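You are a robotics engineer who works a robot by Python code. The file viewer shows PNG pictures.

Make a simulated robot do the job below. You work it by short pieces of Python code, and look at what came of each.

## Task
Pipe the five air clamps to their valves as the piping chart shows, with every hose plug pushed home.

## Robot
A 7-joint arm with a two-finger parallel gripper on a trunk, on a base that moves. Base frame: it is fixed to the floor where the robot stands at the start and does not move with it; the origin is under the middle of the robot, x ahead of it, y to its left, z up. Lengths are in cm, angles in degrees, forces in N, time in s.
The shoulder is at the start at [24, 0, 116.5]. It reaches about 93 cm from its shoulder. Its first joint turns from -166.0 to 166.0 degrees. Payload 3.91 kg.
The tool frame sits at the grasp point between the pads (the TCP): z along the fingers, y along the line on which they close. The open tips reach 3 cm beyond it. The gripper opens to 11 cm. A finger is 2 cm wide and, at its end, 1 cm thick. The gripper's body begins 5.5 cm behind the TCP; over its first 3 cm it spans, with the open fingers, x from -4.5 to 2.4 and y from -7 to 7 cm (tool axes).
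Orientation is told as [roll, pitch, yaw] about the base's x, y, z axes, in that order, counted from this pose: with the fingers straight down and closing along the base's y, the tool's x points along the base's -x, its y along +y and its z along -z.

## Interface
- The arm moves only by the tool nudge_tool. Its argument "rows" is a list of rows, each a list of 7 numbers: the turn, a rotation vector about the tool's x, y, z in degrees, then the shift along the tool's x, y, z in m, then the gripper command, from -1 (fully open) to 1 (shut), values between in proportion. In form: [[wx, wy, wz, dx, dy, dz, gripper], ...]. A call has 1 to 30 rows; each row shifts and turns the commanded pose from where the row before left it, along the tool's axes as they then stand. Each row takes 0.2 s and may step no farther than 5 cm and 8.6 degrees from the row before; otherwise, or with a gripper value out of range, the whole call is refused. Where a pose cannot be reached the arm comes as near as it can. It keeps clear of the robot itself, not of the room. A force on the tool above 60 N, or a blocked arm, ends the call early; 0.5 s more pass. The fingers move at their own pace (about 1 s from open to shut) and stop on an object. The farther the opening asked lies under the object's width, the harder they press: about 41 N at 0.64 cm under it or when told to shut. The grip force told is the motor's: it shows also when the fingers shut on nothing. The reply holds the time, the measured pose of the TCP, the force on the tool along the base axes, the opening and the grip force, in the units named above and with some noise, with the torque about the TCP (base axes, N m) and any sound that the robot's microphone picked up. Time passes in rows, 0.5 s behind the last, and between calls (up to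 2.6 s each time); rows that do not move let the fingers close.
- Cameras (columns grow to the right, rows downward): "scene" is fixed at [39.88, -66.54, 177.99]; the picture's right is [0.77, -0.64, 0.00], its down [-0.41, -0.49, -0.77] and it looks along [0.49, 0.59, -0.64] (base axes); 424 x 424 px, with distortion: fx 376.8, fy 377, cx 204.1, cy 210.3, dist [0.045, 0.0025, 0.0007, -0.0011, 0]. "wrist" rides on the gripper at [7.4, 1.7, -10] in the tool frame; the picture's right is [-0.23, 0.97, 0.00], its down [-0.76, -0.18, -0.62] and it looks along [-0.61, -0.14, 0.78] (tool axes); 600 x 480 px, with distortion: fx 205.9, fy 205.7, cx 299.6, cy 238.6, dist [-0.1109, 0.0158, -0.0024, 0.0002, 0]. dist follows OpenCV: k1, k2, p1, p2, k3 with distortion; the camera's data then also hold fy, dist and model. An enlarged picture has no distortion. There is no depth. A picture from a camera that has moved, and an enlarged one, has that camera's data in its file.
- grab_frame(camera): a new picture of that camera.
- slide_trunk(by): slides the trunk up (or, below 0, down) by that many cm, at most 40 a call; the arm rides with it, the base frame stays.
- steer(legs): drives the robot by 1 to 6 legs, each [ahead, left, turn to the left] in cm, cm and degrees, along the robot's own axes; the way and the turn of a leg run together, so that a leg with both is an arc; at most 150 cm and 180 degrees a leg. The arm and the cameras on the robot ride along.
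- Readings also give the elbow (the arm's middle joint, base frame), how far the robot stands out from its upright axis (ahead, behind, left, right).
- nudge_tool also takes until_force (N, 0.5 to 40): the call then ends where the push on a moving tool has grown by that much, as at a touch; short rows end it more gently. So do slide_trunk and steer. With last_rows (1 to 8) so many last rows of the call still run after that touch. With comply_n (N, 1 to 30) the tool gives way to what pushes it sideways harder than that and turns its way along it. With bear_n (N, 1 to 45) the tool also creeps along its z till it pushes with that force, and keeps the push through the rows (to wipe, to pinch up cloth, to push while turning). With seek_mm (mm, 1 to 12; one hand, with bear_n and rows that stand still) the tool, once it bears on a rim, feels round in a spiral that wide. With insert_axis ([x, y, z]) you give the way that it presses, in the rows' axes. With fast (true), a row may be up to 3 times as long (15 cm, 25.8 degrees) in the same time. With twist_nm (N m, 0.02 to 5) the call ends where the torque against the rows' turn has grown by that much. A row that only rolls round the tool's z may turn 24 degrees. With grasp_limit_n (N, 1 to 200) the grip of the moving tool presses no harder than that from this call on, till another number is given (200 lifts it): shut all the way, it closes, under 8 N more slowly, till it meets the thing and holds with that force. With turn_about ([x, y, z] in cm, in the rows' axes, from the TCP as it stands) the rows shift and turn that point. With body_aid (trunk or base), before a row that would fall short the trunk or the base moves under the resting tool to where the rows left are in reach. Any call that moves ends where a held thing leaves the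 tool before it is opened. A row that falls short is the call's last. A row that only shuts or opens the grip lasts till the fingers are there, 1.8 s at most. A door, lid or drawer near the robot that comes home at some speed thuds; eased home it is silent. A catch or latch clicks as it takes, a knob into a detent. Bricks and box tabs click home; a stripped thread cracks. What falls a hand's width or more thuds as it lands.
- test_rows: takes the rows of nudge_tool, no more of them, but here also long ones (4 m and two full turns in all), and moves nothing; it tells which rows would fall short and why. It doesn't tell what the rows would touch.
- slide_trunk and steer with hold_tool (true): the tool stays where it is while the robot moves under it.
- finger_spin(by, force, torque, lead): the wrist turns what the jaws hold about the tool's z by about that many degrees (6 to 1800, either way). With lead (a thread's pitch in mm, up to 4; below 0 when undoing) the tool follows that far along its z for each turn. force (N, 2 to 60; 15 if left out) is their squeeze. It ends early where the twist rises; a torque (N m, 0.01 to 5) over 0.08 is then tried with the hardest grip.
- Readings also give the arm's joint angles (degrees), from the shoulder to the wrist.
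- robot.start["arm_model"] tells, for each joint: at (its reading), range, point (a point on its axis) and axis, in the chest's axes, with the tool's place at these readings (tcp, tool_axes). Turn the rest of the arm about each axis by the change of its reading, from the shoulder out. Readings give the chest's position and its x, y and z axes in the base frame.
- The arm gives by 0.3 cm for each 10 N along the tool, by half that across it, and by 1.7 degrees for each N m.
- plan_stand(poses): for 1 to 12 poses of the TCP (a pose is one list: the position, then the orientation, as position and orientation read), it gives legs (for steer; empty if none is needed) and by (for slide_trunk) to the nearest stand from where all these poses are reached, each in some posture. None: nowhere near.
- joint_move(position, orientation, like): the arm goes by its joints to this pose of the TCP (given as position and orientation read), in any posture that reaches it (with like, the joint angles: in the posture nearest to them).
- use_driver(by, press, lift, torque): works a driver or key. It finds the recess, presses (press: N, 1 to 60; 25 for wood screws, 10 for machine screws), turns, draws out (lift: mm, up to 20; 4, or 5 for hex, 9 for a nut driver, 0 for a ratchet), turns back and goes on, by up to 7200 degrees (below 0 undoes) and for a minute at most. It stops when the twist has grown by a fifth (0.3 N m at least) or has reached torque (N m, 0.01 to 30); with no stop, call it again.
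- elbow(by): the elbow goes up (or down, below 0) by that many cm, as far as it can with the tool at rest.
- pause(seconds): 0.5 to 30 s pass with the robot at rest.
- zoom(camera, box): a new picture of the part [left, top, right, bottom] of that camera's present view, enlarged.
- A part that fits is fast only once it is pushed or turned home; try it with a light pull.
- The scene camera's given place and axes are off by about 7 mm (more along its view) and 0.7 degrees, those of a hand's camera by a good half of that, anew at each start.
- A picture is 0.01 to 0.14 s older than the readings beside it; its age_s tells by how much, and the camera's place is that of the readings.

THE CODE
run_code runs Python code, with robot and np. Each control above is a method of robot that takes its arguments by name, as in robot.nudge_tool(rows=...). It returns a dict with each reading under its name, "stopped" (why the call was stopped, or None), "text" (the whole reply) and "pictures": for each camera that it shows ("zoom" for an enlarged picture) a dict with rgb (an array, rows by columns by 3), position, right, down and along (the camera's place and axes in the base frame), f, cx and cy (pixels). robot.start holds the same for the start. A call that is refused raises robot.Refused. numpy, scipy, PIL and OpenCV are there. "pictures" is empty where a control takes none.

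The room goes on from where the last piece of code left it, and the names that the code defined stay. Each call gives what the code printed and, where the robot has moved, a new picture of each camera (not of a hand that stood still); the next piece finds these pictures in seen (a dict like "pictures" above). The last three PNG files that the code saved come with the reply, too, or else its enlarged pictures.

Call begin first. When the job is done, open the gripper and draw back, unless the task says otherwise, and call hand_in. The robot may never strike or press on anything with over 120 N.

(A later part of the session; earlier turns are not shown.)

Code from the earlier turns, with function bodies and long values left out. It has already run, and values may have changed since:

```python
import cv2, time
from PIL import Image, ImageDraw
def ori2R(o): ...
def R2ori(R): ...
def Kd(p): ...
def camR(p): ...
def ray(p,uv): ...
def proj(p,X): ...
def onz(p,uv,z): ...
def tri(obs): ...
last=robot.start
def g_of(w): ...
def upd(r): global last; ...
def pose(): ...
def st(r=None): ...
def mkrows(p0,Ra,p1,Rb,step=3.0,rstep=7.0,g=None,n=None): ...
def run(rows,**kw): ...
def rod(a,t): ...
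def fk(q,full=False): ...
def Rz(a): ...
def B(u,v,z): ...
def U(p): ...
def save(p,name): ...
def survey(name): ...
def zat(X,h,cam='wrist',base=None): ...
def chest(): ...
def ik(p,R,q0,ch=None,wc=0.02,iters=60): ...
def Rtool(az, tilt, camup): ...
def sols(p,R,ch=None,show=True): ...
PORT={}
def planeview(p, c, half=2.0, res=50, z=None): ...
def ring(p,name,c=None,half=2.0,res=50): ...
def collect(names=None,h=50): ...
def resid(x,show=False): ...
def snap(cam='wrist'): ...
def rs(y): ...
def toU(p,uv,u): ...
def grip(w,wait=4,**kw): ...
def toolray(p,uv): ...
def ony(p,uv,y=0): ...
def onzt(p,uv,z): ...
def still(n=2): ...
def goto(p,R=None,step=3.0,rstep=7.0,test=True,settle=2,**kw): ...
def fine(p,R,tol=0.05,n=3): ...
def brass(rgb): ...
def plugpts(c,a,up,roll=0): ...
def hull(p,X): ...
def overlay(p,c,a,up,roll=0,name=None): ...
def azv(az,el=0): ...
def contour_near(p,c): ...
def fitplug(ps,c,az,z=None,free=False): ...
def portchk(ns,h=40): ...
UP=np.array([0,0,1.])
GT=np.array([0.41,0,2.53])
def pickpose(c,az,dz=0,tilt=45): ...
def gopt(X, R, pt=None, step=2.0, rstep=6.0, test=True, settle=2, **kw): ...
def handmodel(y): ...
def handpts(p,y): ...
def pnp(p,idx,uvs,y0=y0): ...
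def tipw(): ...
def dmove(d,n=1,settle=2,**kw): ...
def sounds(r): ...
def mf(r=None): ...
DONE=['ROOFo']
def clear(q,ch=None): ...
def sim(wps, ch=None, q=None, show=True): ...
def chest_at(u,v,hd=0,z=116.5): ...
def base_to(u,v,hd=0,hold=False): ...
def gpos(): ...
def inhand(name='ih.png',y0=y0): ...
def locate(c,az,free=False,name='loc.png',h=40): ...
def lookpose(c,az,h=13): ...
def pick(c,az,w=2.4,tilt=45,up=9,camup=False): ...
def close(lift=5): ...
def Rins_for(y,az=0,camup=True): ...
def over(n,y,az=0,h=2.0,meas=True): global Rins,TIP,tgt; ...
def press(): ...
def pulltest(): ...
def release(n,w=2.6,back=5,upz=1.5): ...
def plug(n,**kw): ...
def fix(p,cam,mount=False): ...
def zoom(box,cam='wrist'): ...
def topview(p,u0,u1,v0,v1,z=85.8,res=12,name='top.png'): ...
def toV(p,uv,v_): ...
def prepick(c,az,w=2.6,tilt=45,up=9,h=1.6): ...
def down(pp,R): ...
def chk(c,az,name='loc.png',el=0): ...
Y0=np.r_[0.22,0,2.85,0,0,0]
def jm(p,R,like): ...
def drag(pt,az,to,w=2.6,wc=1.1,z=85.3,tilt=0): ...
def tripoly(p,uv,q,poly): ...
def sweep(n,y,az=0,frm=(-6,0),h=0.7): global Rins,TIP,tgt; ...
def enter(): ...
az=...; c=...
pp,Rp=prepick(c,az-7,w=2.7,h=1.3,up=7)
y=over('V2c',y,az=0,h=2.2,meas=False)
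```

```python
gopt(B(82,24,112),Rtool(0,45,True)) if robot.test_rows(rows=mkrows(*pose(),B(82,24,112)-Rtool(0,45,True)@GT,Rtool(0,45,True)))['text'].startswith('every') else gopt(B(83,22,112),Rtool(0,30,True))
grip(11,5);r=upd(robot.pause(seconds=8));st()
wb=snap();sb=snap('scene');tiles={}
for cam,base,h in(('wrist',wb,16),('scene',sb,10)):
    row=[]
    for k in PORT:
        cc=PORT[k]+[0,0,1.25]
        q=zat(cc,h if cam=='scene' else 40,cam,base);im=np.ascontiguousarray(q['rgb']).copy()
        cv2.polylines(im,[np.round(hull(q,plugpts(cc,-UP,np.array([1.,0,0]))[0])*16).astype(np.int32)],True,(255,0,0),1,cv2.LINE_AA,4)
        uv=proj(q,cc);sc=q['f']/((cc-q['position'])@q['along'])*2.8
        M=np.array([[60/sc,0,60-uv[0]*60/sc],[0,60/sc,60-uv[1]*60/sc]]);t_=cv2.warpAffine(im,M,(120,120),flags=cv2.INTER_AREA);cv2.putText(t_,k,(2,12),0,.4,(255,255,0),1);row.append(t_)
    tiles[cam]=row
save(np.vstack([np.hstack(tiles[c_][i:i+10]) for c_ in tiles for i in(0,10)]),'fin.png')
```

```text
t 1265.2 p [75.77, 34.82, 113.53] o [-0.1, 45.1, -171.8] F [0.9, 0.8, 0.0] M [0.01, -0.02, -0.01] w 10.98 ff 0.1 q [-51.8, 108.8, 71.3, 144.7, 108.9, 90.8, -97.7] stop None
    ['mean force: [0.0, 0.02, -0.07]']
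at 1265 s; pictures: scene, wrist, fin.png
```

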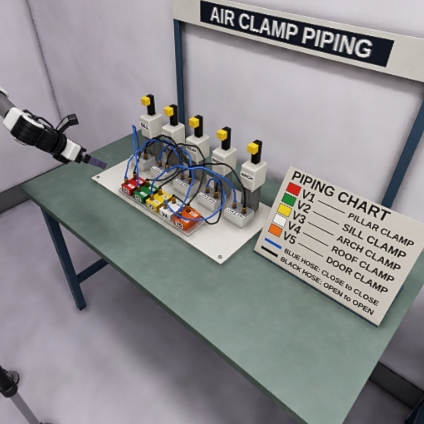

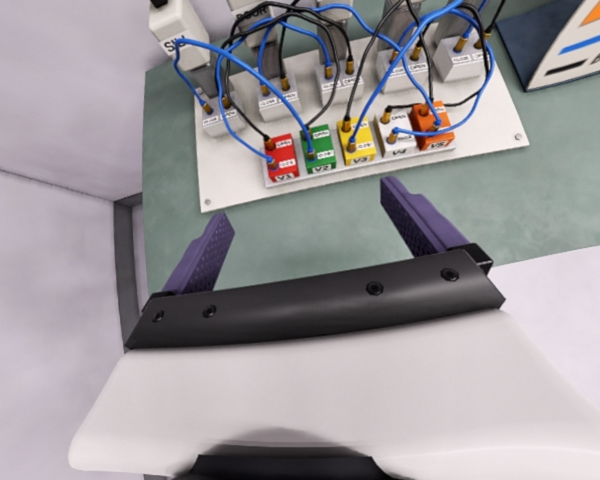

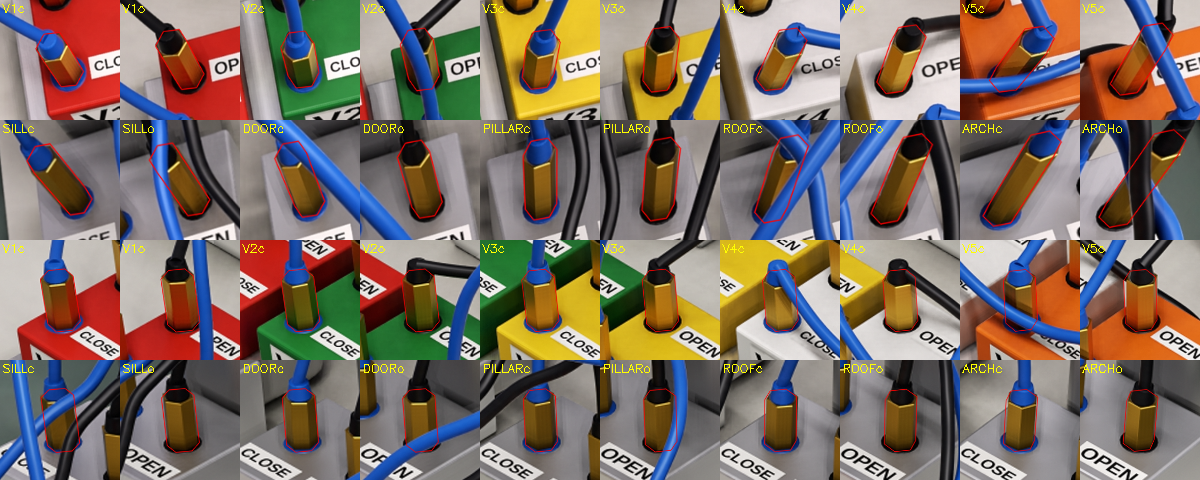

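Request:
hand_in()

```text
Handed in.
```

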